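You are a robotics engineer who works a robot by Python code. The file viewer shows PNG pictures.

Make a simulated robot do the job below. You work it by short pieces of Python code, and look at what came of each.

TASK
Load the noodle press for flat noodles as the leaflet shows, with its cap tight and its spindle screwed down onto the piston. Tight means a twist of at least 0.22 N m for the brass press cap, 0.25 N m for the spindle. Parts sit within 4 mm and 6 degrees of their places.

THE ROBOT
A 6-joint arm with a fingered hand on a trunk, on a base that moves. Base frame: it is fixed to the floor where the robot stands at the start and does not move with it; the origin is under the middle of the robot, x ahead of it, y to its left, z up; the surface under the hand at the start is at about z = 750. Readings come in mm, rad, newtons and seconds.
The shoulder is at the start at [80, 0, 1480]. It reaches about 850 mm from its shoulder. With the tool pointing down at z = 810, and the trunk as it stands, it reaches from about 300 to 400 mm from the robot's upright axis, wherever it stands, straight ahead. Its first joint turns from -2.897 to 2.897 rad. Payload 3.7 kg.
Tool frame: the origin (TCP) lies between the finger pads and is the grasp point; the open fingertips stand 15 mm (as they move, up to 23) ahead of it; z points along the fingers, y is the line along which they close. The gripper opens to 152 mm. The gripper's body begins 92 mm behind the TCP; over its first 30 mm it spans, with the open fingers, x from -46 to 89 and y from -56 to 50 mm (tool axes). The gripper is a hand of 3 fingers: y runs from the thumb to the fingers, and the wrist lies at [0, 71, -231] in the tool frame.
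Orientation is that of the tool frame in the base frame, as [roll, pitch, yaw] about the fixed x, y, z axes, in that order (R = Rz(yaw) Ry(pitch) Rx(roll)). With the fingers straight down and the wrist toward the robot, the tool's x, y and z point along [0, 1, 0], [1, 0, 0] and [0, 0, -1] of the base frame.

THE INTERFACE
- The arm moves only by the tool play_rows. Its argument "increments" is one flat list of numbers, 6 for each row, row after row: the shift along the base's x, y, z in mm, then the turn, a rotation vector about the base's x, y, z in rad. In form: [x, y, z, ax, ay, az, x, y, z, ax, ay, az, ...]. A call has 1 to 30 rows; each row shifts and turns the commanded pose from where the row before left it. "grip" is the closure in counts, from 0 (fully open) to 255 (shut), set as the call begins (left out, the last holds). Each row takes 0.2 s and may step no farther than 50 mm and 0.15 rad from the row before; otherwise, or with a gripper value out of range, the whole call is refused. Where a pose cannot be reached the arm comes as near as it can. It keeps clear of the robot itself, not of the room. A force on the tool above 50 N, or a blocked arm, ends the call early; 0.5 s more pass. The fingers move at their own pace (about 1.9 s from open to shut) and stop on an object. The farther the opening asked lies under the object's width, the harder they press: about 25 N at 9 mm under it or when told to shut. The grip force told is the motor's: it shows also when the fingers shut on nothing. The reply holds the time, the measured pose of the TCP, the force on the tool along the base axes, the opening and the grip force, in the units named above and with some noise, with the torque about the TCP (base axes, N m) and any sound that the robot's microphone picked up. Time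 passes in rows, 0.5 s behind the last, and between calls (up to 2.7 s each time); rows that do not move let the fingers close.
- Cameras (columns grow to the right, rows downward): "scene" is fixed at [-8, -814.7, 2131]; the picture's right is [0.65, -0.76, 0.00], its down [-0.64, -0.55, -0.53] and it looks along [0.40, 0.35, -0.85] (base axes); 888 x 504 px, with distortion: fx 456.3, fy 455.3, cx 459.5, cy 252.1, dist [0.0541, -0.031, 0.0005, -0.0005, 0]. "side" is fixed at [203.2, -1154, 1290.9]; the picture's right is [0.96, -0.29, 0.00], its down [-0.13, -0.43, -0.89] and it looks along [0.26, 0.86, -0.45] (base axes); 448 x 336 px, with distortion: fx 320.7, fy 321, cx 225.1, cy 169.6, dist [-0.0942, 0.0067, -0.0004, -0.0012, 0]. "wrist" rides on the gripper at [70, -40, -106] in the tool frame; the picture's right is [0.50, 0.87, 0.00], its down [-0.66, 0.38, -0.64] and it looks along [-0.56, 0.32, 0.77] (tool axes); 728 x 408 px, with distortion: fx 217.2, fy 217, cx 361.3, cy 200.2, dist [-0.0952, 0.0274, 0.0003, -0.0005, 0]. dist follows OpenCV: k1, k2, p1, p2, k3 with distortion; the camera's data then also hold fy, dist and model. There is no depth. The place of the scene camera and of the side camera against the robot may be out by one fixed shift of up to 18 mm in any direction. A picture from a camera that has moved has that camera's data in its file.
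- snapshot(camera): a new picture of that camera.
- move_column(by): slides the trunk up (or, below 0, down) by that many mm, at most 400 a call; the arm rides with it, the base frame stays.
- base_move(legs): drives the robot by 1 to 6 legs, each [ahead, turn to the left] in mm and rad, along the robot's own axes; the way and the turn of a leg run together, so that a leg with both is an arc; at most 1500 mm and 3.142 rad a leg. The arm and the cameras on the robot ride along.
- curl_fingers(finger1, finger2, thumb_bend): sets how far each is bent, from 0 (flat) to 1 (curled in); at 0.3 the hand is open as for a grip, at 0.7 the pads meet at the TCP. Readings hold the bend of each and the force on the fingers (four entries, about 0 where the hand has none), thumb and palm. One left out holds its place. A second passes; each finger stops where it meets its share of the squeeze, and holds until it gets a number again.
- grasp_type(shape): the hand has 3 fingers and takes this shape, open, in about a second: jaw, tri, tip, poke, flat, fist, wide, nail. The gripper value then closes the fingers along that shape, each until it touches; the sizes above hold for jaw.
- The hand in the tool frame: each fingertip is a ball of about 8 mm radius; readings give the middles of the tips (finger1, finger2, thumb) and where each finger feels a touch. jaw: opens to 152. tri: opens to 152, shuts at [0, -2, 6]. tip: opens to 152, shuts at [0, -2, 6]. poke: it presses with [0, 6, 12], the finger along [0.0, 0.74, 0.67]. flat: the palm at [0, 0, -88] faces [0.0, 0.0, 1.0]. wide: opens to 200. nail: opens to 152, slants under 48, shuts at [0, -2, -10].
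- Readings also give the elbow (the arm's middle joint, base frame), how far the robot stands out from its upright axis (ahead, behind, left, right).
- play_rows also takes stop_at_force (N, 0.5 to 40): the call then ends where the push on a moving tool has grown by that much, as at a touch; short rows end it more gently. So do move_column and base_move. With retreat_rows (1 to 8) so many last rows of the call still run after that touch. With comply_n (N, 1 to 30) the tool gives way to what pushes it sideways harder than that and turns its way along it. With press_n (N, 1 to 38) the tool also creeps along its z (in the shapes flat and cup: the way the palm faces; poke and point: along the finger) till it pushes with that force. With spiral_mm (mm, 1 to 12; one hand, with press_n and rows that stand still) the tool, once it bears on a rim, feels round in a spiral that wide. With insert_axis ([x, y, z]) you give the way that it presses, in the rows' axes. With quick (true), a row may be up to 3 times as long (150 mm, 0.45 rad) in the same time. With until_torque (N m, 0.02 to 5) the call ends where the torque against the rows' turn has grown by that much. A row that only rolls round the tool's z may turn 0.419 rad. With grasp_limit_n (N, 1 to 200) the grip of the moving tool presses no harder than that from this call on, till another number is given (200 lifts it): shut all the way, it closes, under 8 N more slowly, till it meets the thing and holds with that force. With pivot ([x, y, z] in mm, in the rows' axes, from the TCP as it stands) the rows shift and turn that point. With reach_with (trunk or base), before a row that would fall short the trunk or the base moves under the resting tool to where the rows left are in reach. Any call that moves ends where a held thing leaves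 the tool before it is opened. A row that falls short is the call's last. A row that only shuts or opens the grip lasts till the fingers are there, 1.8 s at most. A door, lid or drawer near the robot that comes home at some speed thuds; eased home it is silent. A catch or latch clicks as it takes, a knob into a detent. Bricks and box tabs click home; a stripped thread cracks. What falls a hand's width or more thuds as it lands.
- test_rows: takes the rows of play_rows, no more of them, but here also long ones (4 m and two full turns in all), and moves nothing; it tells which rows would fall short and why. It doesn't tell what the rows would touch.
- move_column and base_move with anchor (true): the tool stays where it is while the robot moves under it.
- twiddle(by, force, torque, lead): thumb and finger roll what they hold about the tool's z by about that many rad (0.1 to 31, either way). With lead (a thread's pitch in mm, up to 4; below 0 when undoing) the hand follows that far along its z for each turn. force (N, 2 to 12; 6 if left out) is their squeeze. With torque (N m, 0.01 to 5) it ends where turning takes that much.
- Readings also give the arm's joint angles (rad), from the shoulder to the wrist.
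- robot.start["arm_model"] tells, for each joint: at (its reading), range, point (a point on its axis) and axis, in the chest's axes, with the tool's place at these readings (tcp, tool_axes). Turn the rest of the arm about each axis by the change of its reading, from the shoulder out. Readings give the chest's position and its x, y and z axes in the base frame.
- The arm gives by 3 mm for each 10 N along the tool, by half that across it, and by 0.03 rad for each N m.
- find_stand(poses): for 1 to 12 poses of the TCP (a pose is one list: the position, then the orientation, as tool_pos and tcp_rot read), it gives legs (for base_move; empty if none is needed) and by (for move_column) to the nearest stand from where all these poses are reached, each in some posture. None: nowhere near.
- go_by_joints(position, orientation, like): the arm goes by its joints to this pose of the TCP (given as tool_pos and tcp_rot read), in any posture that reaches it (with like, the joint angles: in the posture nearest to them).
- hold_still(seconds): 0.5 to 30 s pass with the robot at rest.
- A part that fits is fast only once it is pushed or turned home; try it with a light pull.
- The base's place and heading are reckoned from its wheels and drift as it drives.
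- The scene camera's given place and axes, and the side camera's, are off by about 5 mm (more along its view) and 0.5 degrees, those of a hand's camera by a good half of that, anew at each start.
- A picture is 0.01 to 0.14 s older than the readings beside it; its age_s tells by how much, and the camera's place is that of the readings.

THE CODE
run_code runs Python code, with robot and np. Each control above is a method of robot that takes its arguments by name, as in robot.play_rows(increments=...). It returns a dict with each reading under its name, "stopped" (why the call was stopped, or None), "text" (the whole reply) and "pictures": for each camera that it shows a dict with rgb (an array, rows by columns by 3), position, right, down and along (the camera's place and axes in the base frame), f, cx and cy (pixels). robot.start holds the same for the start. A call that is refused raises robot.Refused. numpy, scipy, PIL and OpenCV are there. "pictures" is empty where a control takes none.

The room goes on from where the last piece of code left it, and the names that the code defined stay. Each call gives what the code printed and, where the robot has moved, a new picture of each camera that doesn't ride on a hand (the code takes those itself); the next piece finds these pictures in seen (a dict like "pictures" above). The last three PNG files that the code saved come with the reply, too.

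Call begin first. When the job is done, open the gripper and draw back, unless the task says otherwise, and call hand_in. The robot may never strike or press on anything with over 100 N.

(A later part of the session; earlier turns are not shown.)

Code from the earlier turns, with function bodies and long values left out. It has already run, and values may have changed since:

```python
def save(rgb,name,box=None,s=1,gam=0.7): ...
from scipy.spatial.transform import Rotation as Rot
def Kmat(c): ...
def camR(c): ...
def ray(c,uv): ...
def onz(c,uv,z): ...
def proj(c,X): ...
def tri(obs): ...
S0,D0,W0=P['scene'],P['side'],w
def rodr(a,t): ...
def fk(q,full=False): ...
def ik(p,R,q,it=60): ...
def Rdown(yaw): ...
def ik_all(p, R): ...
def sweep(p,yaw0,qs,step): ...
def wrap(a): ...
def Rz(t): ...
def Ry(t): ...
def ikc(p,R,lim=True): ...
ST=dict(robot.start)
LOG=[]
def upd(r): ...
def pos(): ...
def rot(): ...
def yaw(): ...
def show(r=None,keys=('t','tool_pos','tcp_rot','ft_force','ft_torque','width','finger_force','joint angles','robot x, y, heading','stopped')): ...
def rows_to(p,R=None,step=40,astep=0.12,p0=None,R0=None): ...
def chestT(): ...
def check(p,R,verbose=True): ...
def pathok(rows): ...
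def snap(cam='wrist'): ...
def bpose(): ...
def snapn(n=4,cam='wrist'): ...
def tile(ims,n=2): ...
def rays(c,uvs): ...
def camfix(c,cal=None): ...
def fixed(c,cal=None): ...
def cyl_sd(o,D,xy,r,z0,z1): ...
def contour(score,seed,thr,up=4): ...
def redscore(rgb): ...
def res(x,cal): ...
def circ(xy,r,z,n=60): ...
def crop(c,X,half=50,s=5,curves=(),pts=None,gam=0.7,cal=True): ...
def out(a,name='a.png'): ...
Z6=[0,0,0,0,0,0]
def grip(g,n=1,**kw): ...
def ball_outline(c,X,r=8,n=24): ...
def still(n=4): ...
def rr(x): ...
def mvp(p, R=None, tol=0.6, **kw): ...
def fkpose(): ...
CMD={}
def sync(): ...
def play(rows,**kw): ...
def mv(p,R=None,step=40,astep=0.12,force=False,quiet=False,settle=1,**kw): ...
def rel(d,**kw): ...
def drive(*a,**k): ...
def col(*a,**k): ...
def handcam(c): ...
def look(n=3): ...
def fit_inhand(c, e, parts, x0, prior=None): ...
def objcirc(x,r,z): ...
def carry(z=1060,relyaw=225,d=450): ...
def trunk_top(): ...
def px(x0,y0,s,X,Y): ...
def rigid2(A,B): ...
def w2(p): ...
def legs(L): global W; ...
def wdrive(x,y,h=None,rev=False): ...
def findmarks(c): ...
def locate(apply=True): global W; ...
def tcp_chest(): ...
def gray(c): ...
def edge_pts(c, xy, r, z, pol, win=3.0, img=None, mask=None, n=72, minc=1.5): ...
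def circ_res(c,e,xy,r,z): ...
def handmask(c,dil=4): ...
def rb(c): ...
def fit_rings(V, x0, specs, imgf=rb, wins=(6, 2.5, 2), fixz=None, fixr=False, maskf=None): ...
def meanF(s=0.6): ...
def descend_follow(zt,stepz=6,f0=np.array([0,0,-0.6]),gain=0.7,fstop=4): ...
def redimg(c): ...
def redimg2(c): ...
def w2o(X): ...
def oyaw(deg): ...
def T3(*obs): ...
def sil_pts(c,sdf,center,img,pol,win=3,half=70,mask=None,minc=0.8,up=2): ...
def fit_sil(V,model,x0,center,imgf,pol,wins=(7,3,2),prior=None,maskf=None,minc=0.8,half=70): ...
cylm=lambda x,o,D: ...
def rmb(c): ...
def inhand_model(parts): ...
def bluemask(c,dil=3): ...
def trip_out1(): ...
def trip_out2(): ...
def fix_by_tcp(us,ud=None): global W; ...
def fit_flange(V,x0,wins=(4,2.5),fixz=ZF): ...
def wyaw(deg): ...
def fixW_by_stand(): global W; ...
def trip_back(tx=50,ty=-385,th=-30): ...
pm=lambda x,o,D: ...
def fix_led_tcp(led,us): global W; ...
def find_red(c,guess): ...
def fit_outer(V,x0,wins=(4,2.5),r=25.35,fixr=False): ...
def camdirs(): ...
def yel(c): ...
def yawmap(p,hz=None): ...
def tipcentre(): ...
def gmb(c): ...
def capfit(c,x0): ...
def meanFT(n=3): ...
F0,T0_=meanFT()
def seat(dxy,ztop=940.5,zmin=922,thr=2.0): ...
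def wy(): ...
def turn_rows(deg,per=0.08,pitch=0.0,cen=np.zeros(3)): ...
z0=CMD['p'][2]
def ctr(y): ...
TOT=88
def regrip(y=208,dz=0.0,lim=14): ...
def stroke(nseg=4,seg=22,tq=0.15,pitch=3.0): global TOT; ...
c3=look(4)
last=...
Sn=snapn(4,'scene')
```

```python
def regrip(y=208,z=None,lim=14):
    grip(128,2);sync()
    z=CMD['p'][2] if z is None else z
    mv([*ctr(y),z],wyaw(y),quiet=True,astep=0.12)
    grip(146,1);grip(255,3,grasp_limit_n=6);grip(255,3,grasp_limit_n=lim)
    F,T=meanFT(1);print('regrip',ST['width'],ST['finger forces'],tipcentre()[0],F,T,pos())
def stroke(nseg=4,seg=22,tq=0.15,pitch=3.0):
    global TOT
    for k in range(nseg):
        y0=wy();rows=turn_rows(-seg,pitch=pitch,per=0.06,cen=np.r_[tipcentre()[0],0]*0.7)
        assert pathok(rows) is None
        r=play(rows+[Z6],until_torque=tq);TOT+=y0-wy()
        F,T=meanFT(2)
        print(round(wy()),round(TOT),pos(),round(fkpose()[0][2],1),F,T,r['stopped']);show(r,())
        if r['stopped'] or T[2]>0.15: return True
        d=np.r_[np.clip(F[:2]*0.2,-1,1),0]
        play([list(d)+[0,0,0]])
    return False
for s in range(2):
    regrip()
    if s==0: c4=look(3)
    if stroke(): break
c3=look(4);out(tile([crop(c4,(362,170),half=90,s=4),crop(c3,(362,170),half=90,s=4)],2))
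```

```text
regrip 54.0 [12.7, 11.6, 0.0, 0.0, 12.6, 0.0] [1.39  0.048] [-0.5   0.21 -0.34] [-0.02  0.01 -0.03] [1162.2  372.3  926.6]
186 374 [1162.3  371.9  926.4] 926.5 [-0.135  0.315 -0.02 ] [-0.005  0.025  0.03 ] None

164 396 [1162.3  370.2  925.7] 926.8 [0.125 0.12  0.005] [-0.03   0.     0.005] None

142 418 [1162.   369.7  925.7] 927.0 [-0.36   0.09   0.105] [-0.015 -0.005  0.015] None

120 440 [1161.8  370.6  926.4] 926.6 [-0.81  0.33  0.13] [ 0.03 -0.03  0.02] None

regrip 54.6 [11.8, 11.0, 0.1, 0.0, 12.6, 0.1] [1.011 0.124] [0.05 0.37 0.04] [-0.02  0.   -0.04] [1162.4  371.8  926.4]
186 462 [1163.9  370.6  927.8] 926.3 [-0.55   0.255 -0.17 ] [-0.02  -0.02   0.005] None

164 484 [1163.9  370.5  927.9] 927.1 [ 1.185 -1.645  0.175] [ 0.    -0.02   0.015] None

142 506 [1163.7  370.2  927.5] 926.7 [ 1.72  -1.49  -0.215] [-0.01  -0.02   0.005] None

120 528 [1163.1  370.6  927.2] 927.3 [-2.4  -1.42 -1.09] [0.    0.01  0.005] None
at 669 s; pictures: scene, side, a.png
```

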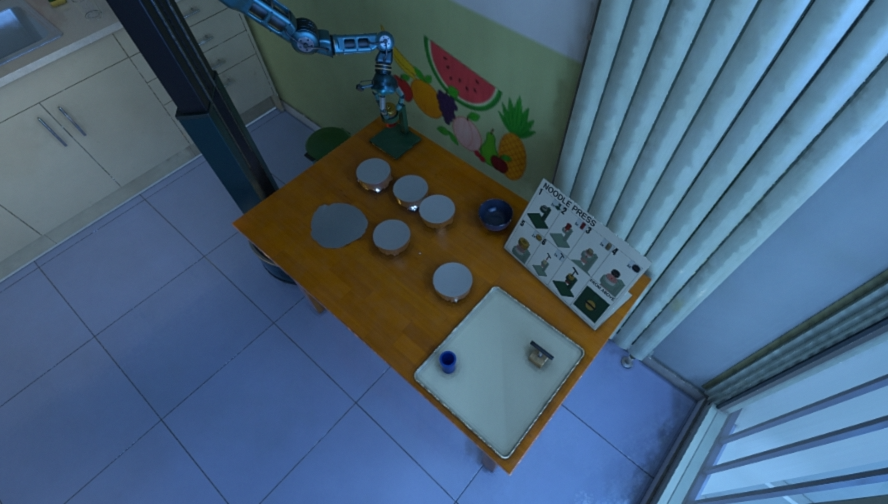

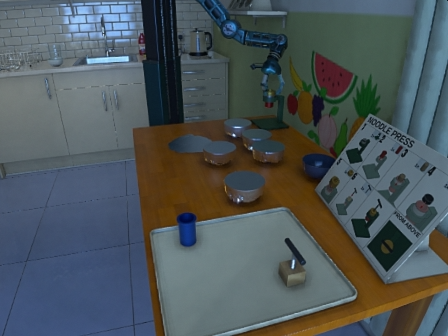

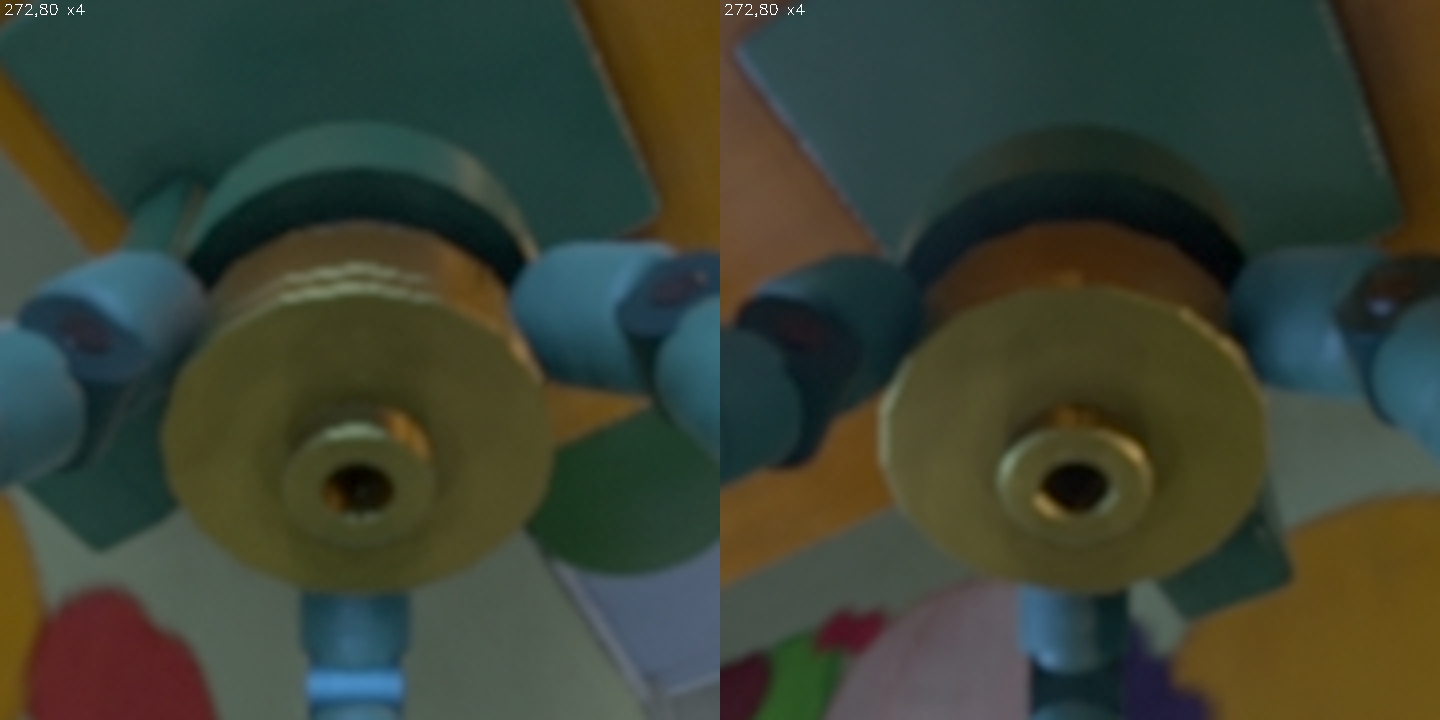

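```python
sync();z0=CMD['p'][2]
for k in range(3):
    r=play([[0,0,1.0,0,0,0],Z6],stop_at_force=7);F,T=meanFT(1);print(round(CMD['p'][2],1),round(fkpose()[0][2],1),F,r['stopped'])
    if F[2]<-4 or r['stopped']: break
mv([*CMD['p'][:2],z0],quiet=True);print(meanF())
def capheight():
    grip(120,2);sync();R=wyaw(190)
    mv([*ctr(190),950],R,quiet=True);p=np.r_[ctr(190),0]+R@np.array([30,-17,0]);p[2]=950
    mv(p,R,quiet=True,settle=2);c=look(4);mv([*ctr(190),950],R,quiet=True)
    return c
HV=[capheight()]
out(crop(HV[0],np.r_[ctr(190),915],half=70,s=6))
```

```text
928.5 928.1 [ 1.25 -1.56 -1.71] None
929.5 926.3 [ 0.59 -0.82 -4.1 ] None
[-1.92 -0.53 -0.02]
at 680 s; pictures: scene, side, a.png
```

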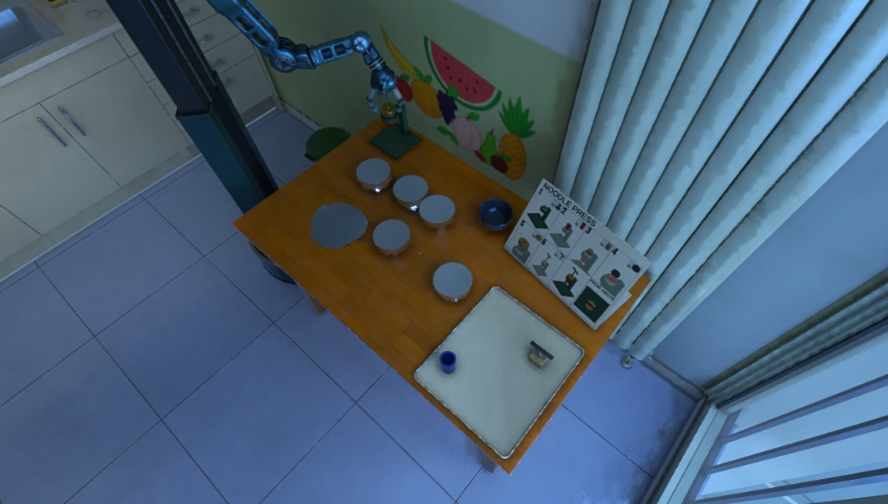

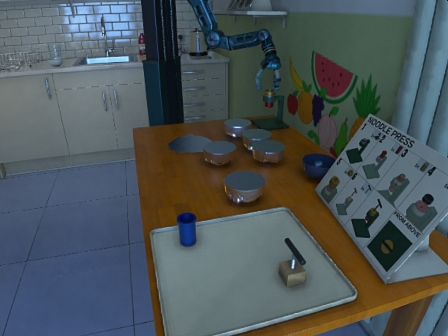

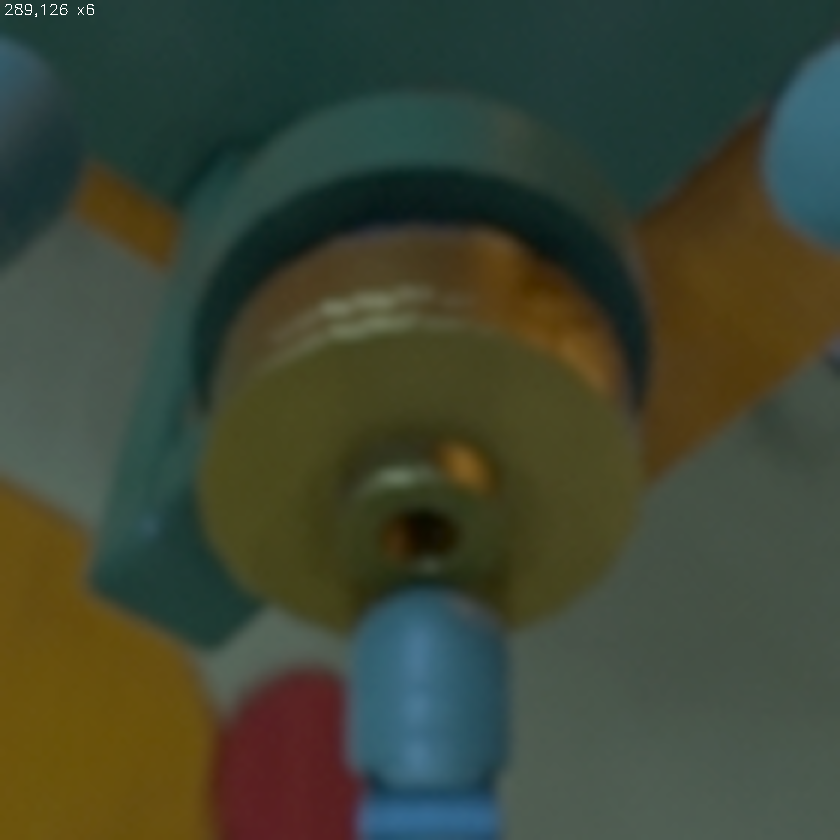

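```python
mv([*ctr(208),945],wyaw(208),quiet=True)
done=False
for s in range(4):
    regrip(z=928.5-0.6*s)
    if stroke(nseg=2,seg=44): done=True;break
if not done:
    HV.append(capheight())
    out(tile([crop(v,(359,196),half=70,s=5) for v in HV],2))
```

```text
regrip 54.1 [11.8, 11.2, 0.0, 0.0, 13.0, 0.0] [ 1.914 -0.803] [0.95 0.13 0.13] [-0.03  0.01  0.01] [1161.5  373.8  928.4]
164 572 [1163.9  372.7  928.4] 927.4 [ 1.345  2.51  -2.4  ] [ 0.01  -0.015  0.035] None

120 616 [1163.2  371.8  927.5] 927.6 [ 0.98  -0.765 -0.01 ] [ 0.01  -0.025 -0.03 ] None

regrip 53.8 [12.1, 11.4, 0.0, 0.0, 12.2, 0.0] [1.752 1.43 ] [ 0.31  0.69 -0.27] [-0.03  0.02  0.03] [1164.   372.5  927.7]
164 660 [1163.8  370.4  927.4] 926.9 [-0.035 -0.425 -0.045] [-0.05   0.06  -0.005] None

120 704 [1162.6  369.5  926.5] 927.6 [ 1.27 -2.08  0.37] [-0.035 -0.025  0.005] None

regrip 56.3 [11.6, 11.3, 0.1, 0.0, 11.8, 0.0] [ 2.148 -1.3  ] [0.79 0.43 0.  ] [-0.02  0.03  0.07] [1162.6  373.1  926.6]
164 748 [1164.1  372.8  925.8] 925.9 [ 1.405 -1.345 -0.025] [-0.05   0.015  0.02 ] None

120 792 [1163.9  369.9  926.5] 925.1 [-2.51  -1.235 -0.045] [-0.005  0.06   0.04 ] None

regrip 53.9 [12.1, 11.9, 0.1, 0.0, 13.3, 0.0] [1.009 1.446] [-0.69 -0.52  0.08] [-0.04 -0.04  0.04] [1163.3  371.3  925. ]
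164 836 [1162.9  371.4  925.5] 925.4 [-1.82  -0.85  -0.045] [-0.05  -0.005 -0.005] None

120 880 [1161.6  371.5  925.6] 926.8 [ 1.18  -1.59  -0.355] [ 0.02  -0.025  0.005] None
at 760 s; pictures: scene, side, a.png
```

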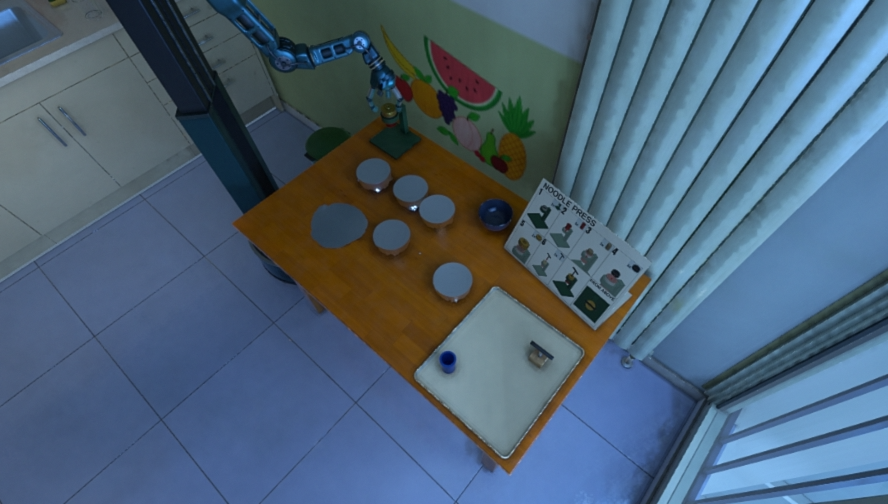

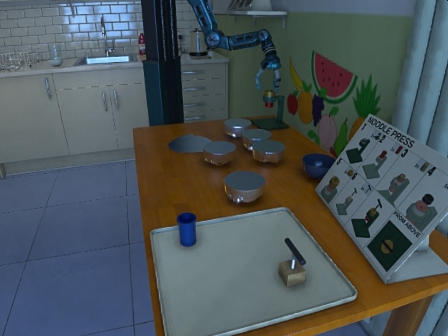

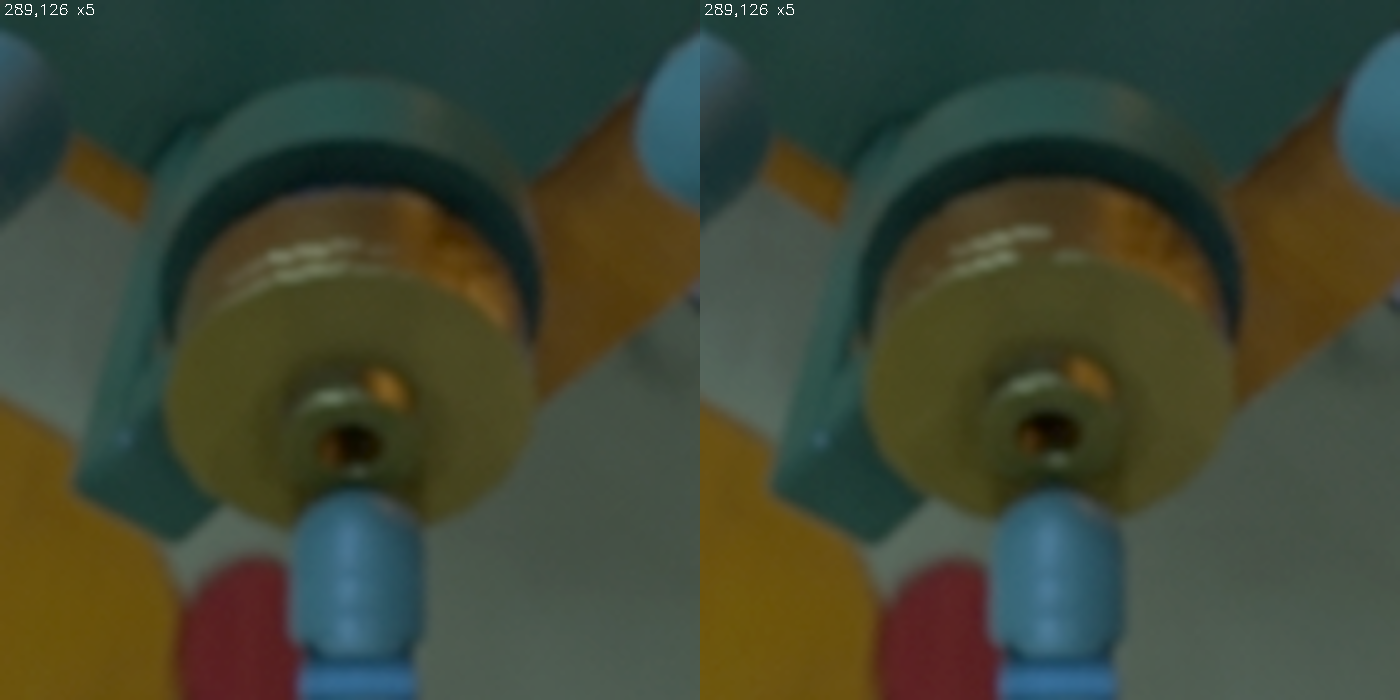

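```python
mv([*ctr(208),945],wyaw(208),quiet=True)
done=False
for s in range(6):
    regrip(z=927-0.6*s)
    if stroke(nseg=2,seg=44,pitch=2.4): done=True;break
if not done:
    HV.append(capheight())
    out(tile([crop(v,(359,196),half=70,s=4) for v in HV],3))
```

```text
regrip 55.1 [11.9, 11.4, 0.0, 0.0, 12.1, 0.0] [ 0.78  -0.751] [-0.94 -0.07  0.16] [ 0.02 -0.01  0.07] [1161.3  372.5  925.7]
165 923 [1161.6  372.4  925.6] 924.9 [ 1.235 -1.51  -0.02 ] [-0.015  0.025  0.175] stopped in row 14: the torque grew by the amount asked; the commanded pose is now the measured one
at 770 s; pictures: scene, side
```

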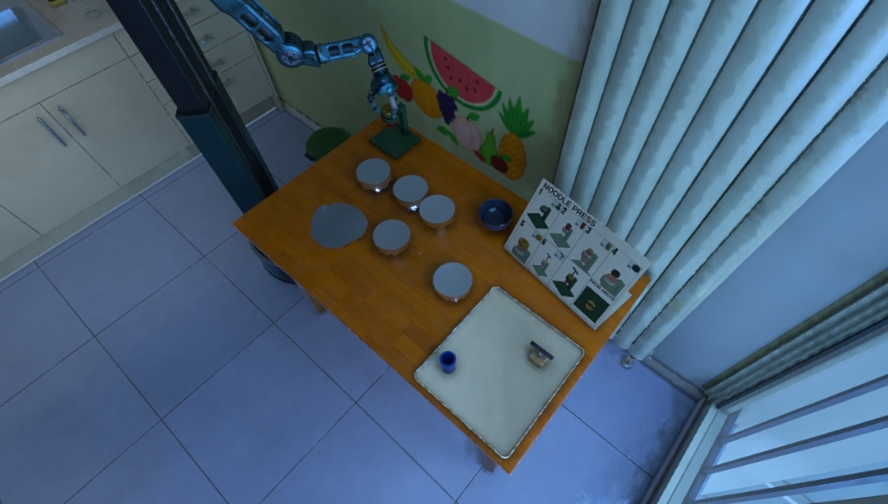

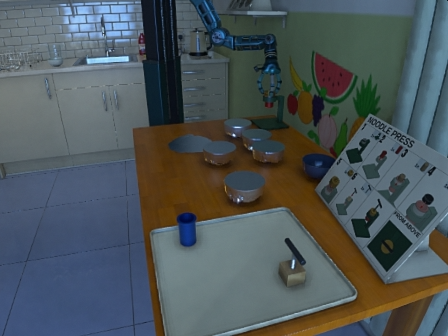

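```python
def tighten(target,stepdeg=1.5,nmax=20,cen=None):
    for k in range(nmax):
        cen_=np.r_[tipcentre()[0],0] if cen is None else cen
        r=play(turn_rows(-stepdeg,per=0.015,cen=cen_)+[Z6])
        F,T=meanFT(4);print(round(wy(),1),round(np.degrees(yaw()),1),F,T,ST['finger forces'],r['stopped']);show(r,())
        if T[2]>=target or r['stopped']: return T[2]
cA=look(3)
tighten(0.33,nmax=10)
cB=look(3);Sn=snapn(4,'scene')
out(tile([crop(S0,(396,135),half=35,s=9,cal=False),crop(Sn,(396,135),half=35,s=9,cal=False)],2))
```

```text
163.3 168.0 [ 1.467 -1.833 -0.033] [-0.005  0.02   0.21 ] [11.6, 12.8, 0.1, 0.0, 12.9, 0.0] None

161.8 166.3 [ 1.778 -2.11  -0.053] [-0.018 -0.01   0.23 ] [11.6, 12.9, 0.0, 0.0, 12.9, 0.0] None

160.3 165.2 [ 1.823 -2.552  0.265] [ 0.02  -0.005  0.247] [11.3, 13.2, 0.0, 0.0, 13.6, 0.0] None

158.8 163.6 [ 1.335 -2.145 -0.165] [ 0.017 -0.003  0.3  ] [11.7, 13.1, 0.0, 0.0, 13.3, 0.1] None

157.3 161.9 [ 1.785 -1.932 -0.093] [0.005 0.017 0.328] [11.7, 13.3, 0.0, 0.0, 13.2, 0.0] None

155.8 160.8 [ 1.818 -2.022  0.075] [0.01  0.013 0.365] [11.5, 12.9, 0.0, 0.1, 12.9, 0.1] None
at 789 s; pictures: scene, side, a.png
```

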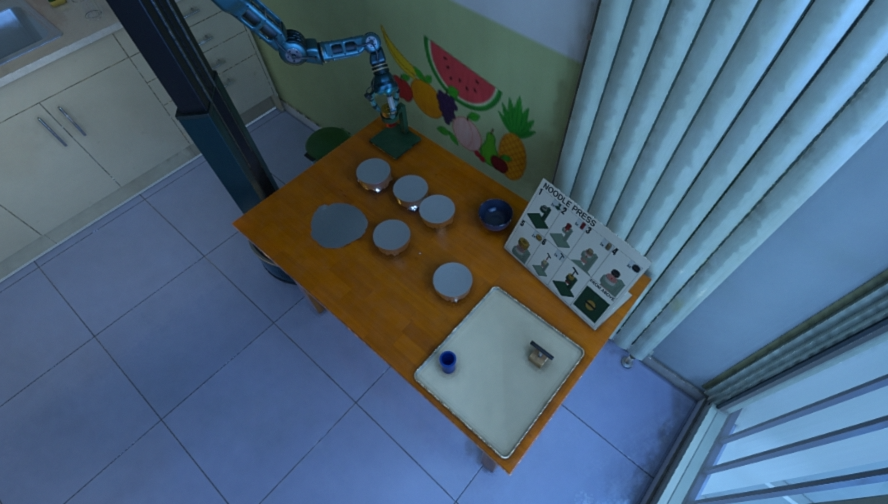

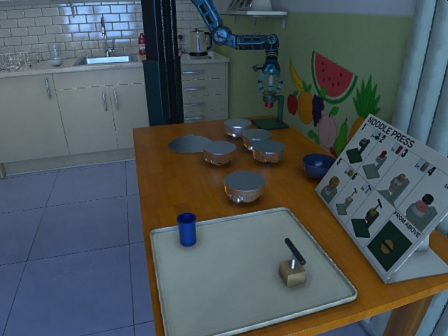

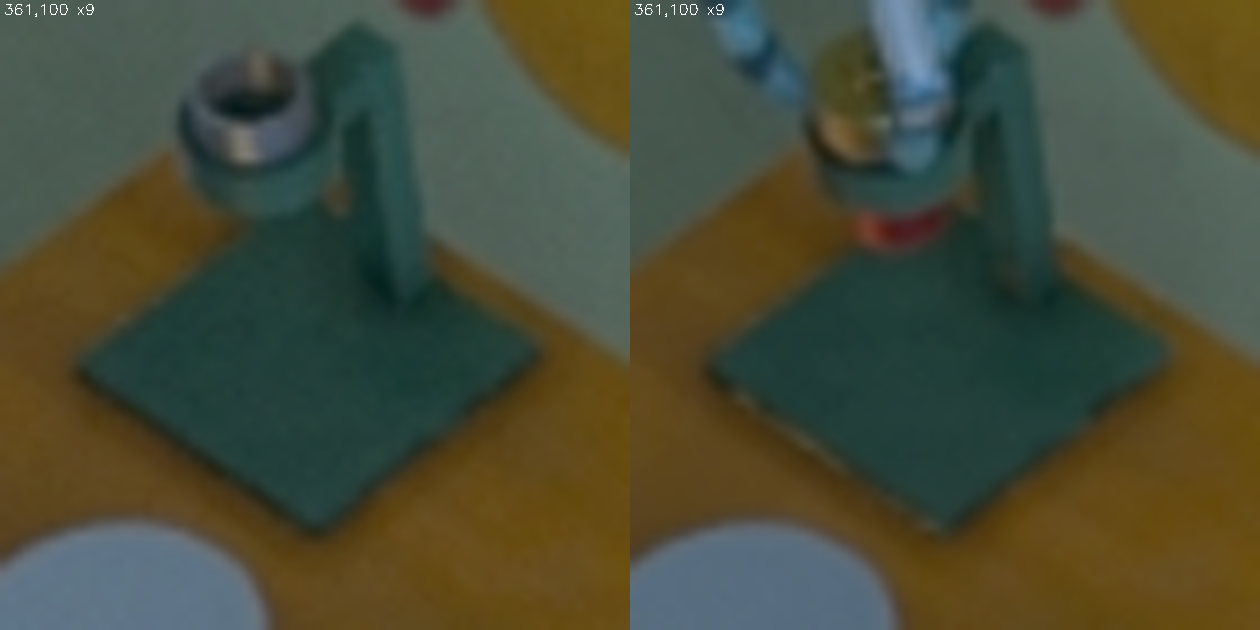

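```python
HV.append(capheight())
KV=[HV[-1]];C0=np.r_[ctr(190),935]
for yw,off,z in ((205,55,975),(205,0,965),(150,0,965),(150,55,975)):
    R=wyaw(yw);p=C0-R@np.array([0.866*off,-0.5*off,0]);p[2]=z
    try: mv(p,R,settle=2,quiet=True);KV.append(look())
    except Exception as e: print(e)
out(tile([crop(v,C0-[0,0,8],half=55,s=5) for v in KV],3))
```

```text
at 800 s; pictures: scene, side, a.png
```

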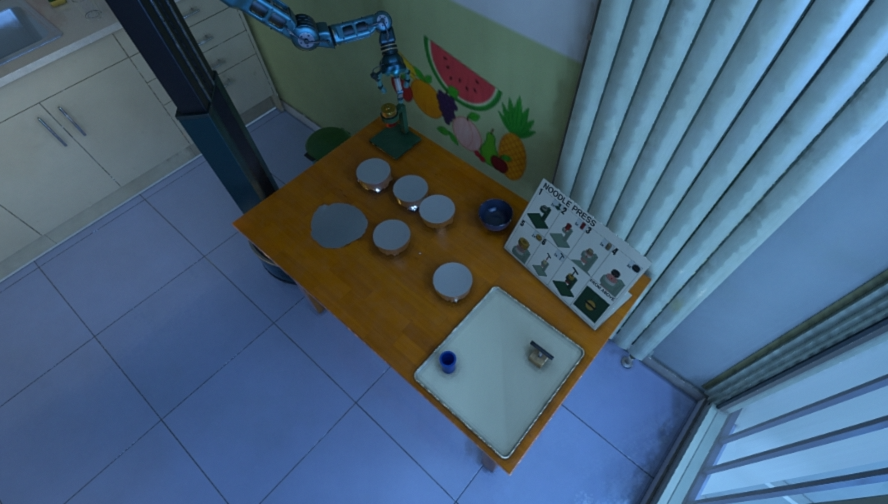

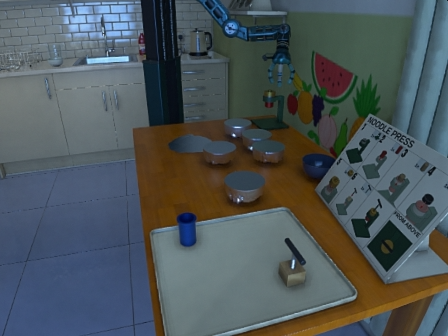

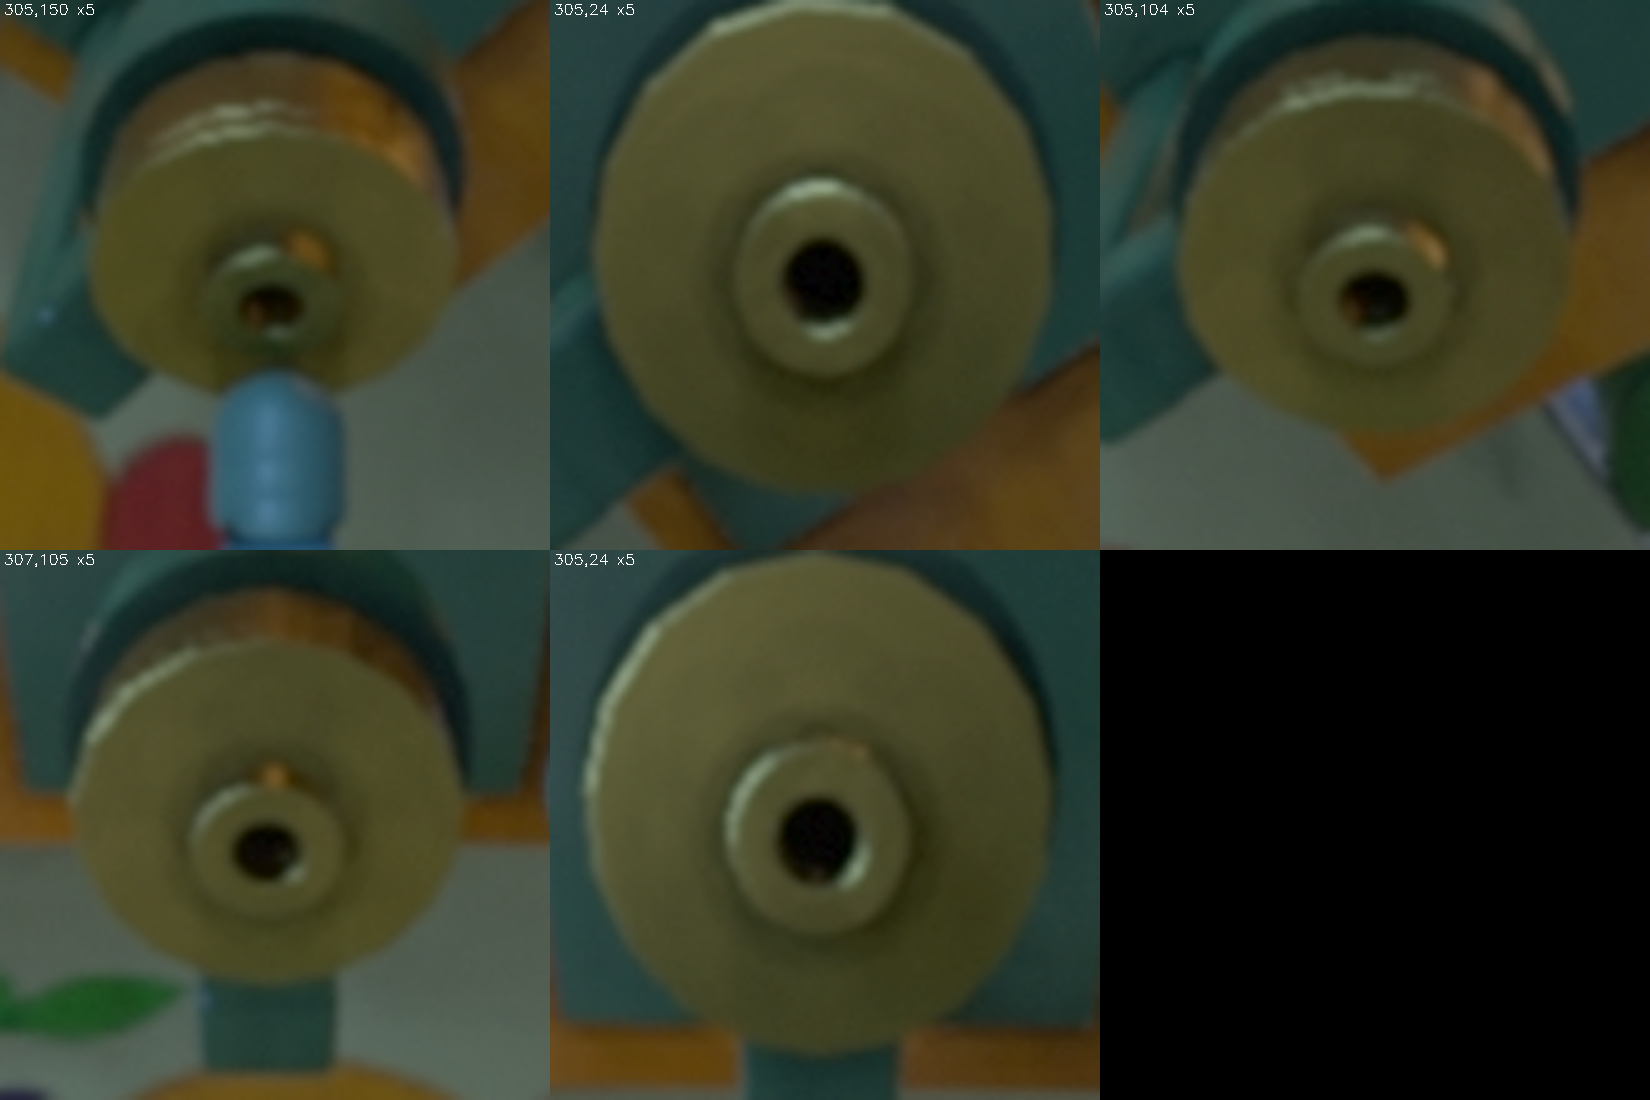

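```python
OK_=[(305,150),(305,24),(305,104),(307,105),(305,24)]
BO=tri([(fixed(KV[i]),px(*OK_[i],5,X-550*(i%3),Y-550*(i//3))) for i,X,Y in ((0,272,310),(1,824,284),(2,1374,302),(3,267,854),(4,819,840))]);print(BO)
xk,sd,Ek=fit_sil(KV[1:],cylm,[*BO[0][:2],29.5,908,927],lambda x:[x[0],x[1],920],gmb,1,wins=(4,2),prior=lambda y:[(y[4]-y[3]-19)*10]);print(xk,sd)
FL=np.r_[BO[0][:2],922]
fixW_by_stand()
trip_back(60,-395,-30)
col(-130)
c=look();save(c['rgb'],'a.png',None,2)
```

```text
(array([1162.37 ,  370.921,  935.128]), [0.3, 0.3, 0.2, 0.3, 0.2])
[1162.597  370.768   29.521  908.265  927.274] 0.21008385909592486
stand fix [-3.467 -3.552]
t=802.8 | tool_pos=[1112.4, 443.5, 1061.7] | tcp_rot=[-3.141, 0.005, -3.003] | ft_force=[-0.3, -0.1, -0.6] | ft_torque=[0.01, 0.01, 0.01] | width=79.8 | finger_force=0.0 | joint angles=[-0.152, 0.19, 0.0, 2.077, -0.555, -1.77, -2.452] | robot x, y, heading=[755.1, 713.9, -0.64] | stopped=None
legs [[-280, 0]] cmd [283.928 859.73   -0.713] odo [280.413 858.468  -0.715] None width 79.8
legs [[0.0, 1.032], [-444.496, 0.0]] cmd [-140.     720.       0.318] odo [-139.835  733.837    0.29 ] None width 79.8
legs [[0.0, -1.891], [626.999, 0.0]] cmd [-150.     100.      -1.587] odo [-134.337   93.536   -1.566] None width 79.8
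marks [None, None]
legs [[0.0, 0.396], [531.703, 0.0], [0.0, 0.657]] cmd [  60.    -395.      -0.524] odo [  66.192 -399.827   -0.552] None width 79.8
t=827.0 | tool_pos=[794.1, -601.4, 932.2] | chest position=[396.0, -391.5, 1349.6] | stopped=None
at 827 s; pictures: scene, side, a.png
```

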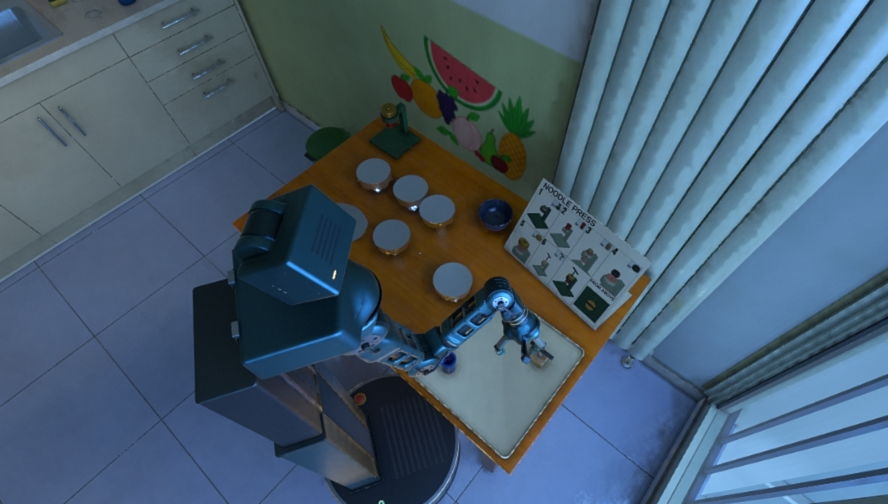

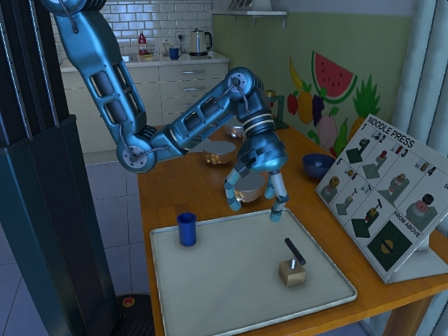

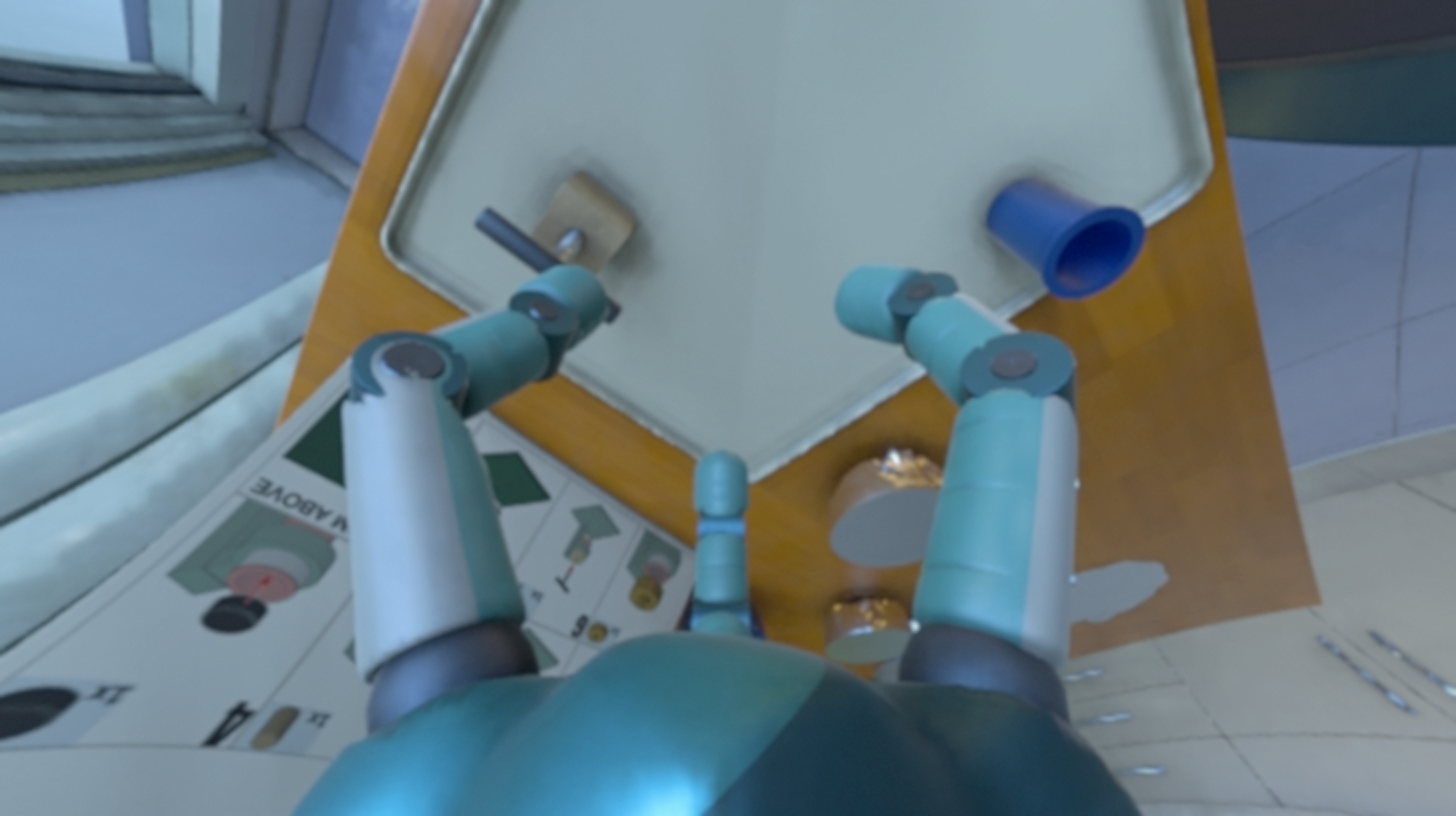

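```python
SP=onz(fixed(c),(285,119),790);print(SP)
grip(40,1)
SV=[]
for yw,off,z in ((200,40,900),(200,0,885),(150,40,900),(150,0,885),(150,-30,885)):
    R=Rdown(oyaw(yw));p=SP-R@np.array([0.866*off,-0.5*off,0]);p[2]=z
    try: mv(p,R,settle=2,quiet=True);SV.append(look())
    except Exception as e: print(e)
def barframe(phi): return np.array([[0,0,1],[np.sin(phi),-np.cos(phi),0],[np.cos(phi),np.sin(phi),0]]).T
def barm(x,o,D):
    B=barframe(x[3]);DD=D@B;DD[:,2]=np.where(np.abs(DD[:,2])<1e-4,1e-4,DD[:,2]);return cyl_sd(B.T@(o-x[:3]),DD,np.zeros(2),x[4],-x[5],x[5])
def barcurves(x):
    B=barframe(x[3]);return [circ([0,0],x[4],s*x[5],24)@B.T+x[:3] for s in(-1,1)]
xs,sd,Es=fit_sil(SV,barm,[SP[0],SP[1],836,oyaw(90),5,39],lambda x:x[:3],gray,-1,wins=(7,4,2),half=80);print(xs,sd,np.degrees(xs[3]))
out(tile([crop(v,xs[:3]-[0,0,15],half=75,s=4,pts=e,curves=barcurves(xs)+[circ(xs,4,790,20)]) for v,e in zip(SV,Es)],3))
```

```text
[ 863.507 -658.189  790.   ]
[ 861.428 -656.758  833.207    1.627    6.03    39.038] 0.22815896787539325 93.20324868635316
at 835 s; pictures: scene, side, a.png
```

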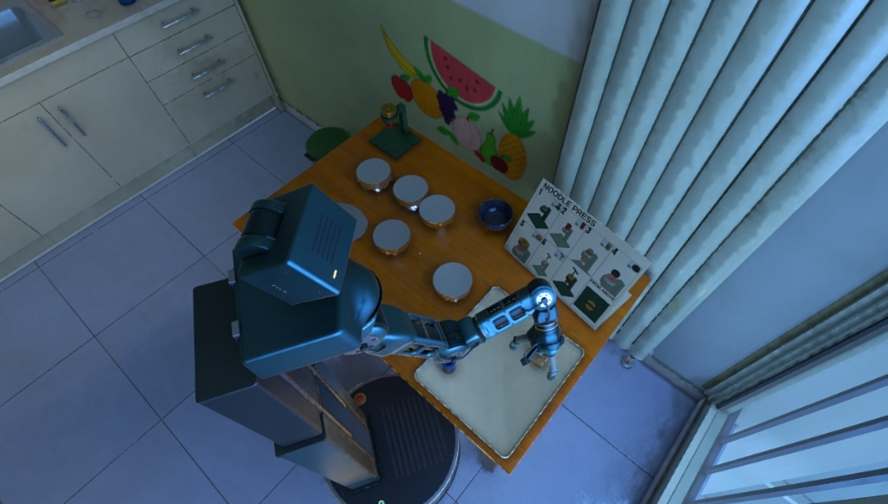

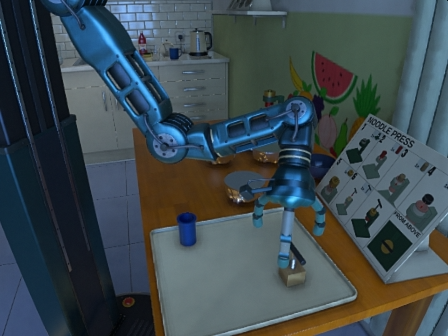

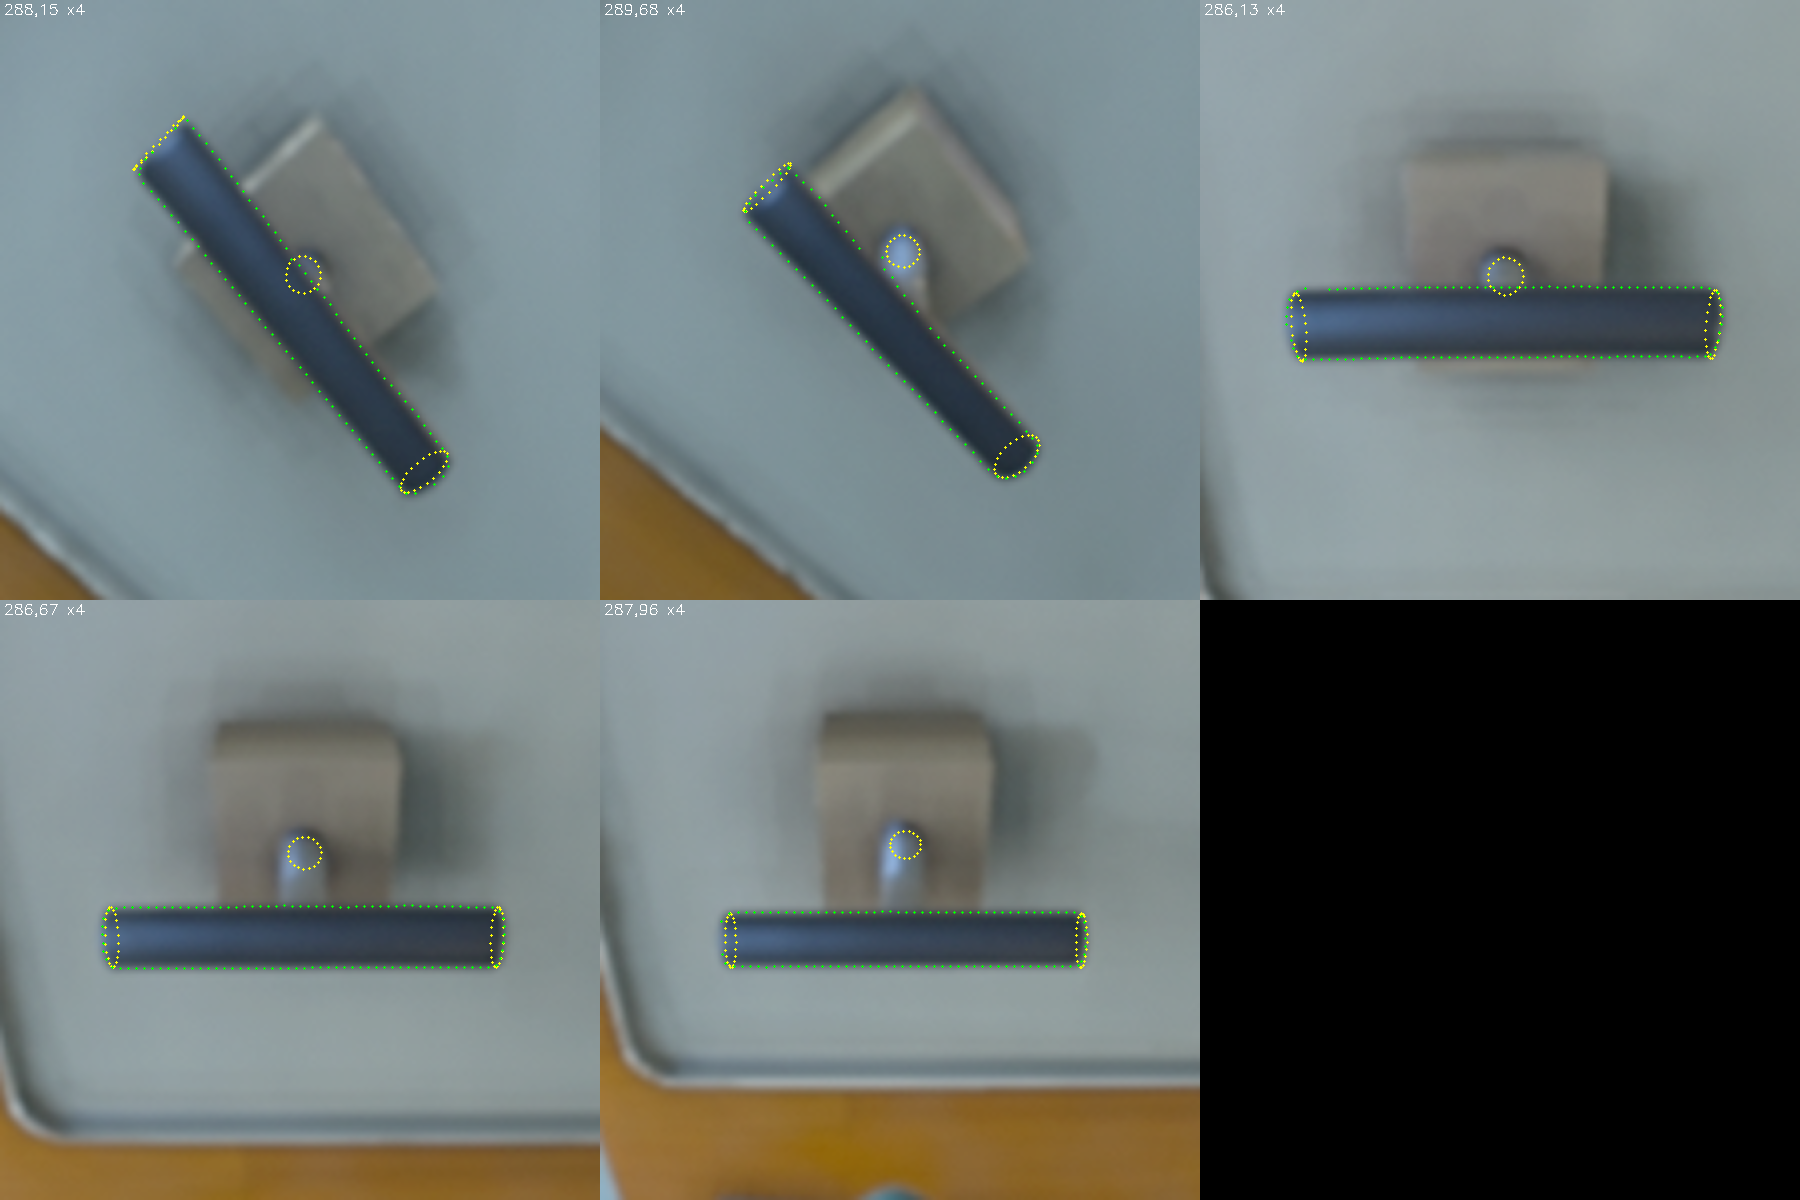

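```python
R=Rdown(xs[3]+np.radians(60))
grip(150,2);f2t=np.array(ST['fingertips'][1]);print(f2t)
p=xs[:3]-R@np.r_[f2t[:2],0];p[2]=875
mv(p,R,quiet=True);p[2]=859;mv(p,R,step=5,stop_at_force=2)
for k in range(14):
    r=play([[0,0,-0.7,0,0,0],Z6],stop_at_force=3);F=meanF()
    print(round(CMD['p'][2],1),pos()[2],round(fkpose()[0][2],1),F,ST['finger forces'],ST.get('touch') if max(ST['finger forces'])>0.3 else '')
    if F[2]>0.7 or r['stopped']: break
ZT=CMD['p'][2]
rel([0,0,15],quiet=True)
```

```text
[-32.8  19.    6.3]
t=838.8 | tool_pos=[823.2, -658.7, 858.8] | tcp_rot=[3.142, 0.001, 2.673] | ft_force=[-0.2, 1.2, 0.6] | ft_torque=[-0.04, -0.02, -0.03] | width=61.2 | finger_force=0.1 | joint angles=[-0.079, 0.389, 0.0, 1.471, -0.726, -1.833, -1.709] | robot x, y, heading=[399.2, -388.9, -0.484] | stopped=None
858.3 857.7 856.9 [-0.02 -0.08 -0.15] [0.0, 0.0, 0.1, 0.0, 0.0, 0.0] 
857.6 857.7 856.9 [ 0.29 -0.09 -0.14] [0.1, 0.0, 0.0, 0.0, 0.0, 0.1] 
856.9 857.7 856.9 [ 0.12  0.2  -0.03] [0.0, 0.1, 0.0, 0.0, 0.0, 0.1] 
856.2 855.8 855.9 [ 0.1   0.17 -0.09] [0.0, 0.0, 0.0, 0.0, 0.0, 0.0] 
855.5 855.6 855.1 [-0.01 -0.27  1.08] [0.1, 1.2, 0.0, 0.0, 0.0, 0.1] [None, [-32.3, 20.6, 15.6], None]
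at 845 s; pictures: scene, side
```

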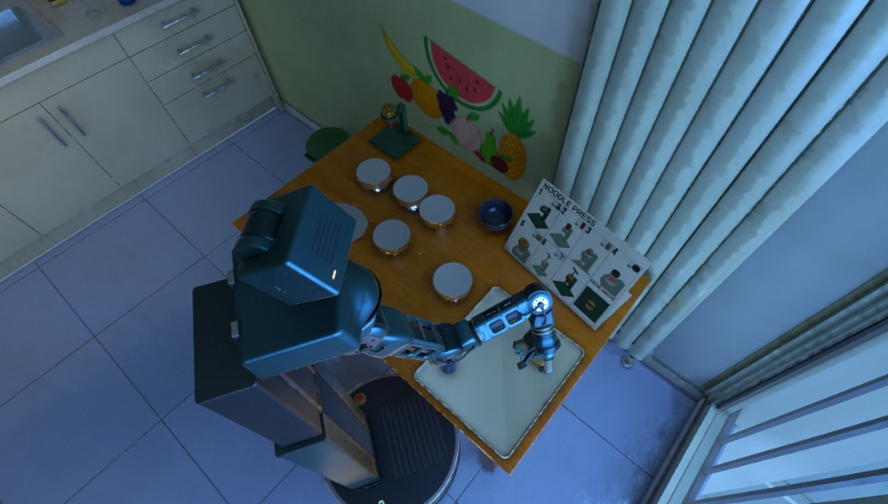

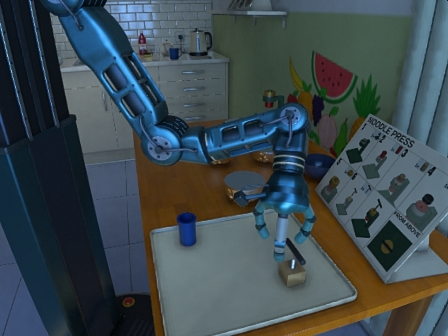

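```python
U2=np.array([-0.866,0.5,0]);mv([*CMD['p'][:2],872],quiet=True)
p=xs[:3]-R@(4.7*U2);p[2]=872;mv(p,R,quiet=True);grip(184,2)
p[2]=862;mv(p,R,quiet=True,settle=2);c=look(3)
x1,sd,e=fit_sil([c],barm,xs,lambda x:x[:3],gray,-1,wins=(4,2),half=80,prior=lambda y:[(y[2]-834.5)*10,(y[4]-6)*10],maskf=bluemask);print(x1,sd,len(e[0]),R.T@(x1[:3]-c['tp']),c['tp']-c['cmd'],np.degrees(x1[3]),np.degrees(yaw()))
out(crop(c,x1[:3],half=80,s=5,pts=e[0],curves=barcurves(x1)))
```

```text
[ 858.486 -620.068  834.5      1.623    5.996   47.874] 0.025725763574773186 32 [14.458 33.468 26.698] [-0.433  0.561 -0.802] 92.9986589815728 153.15161863846905
at 849 s; pictures: scene, side, a.png
```

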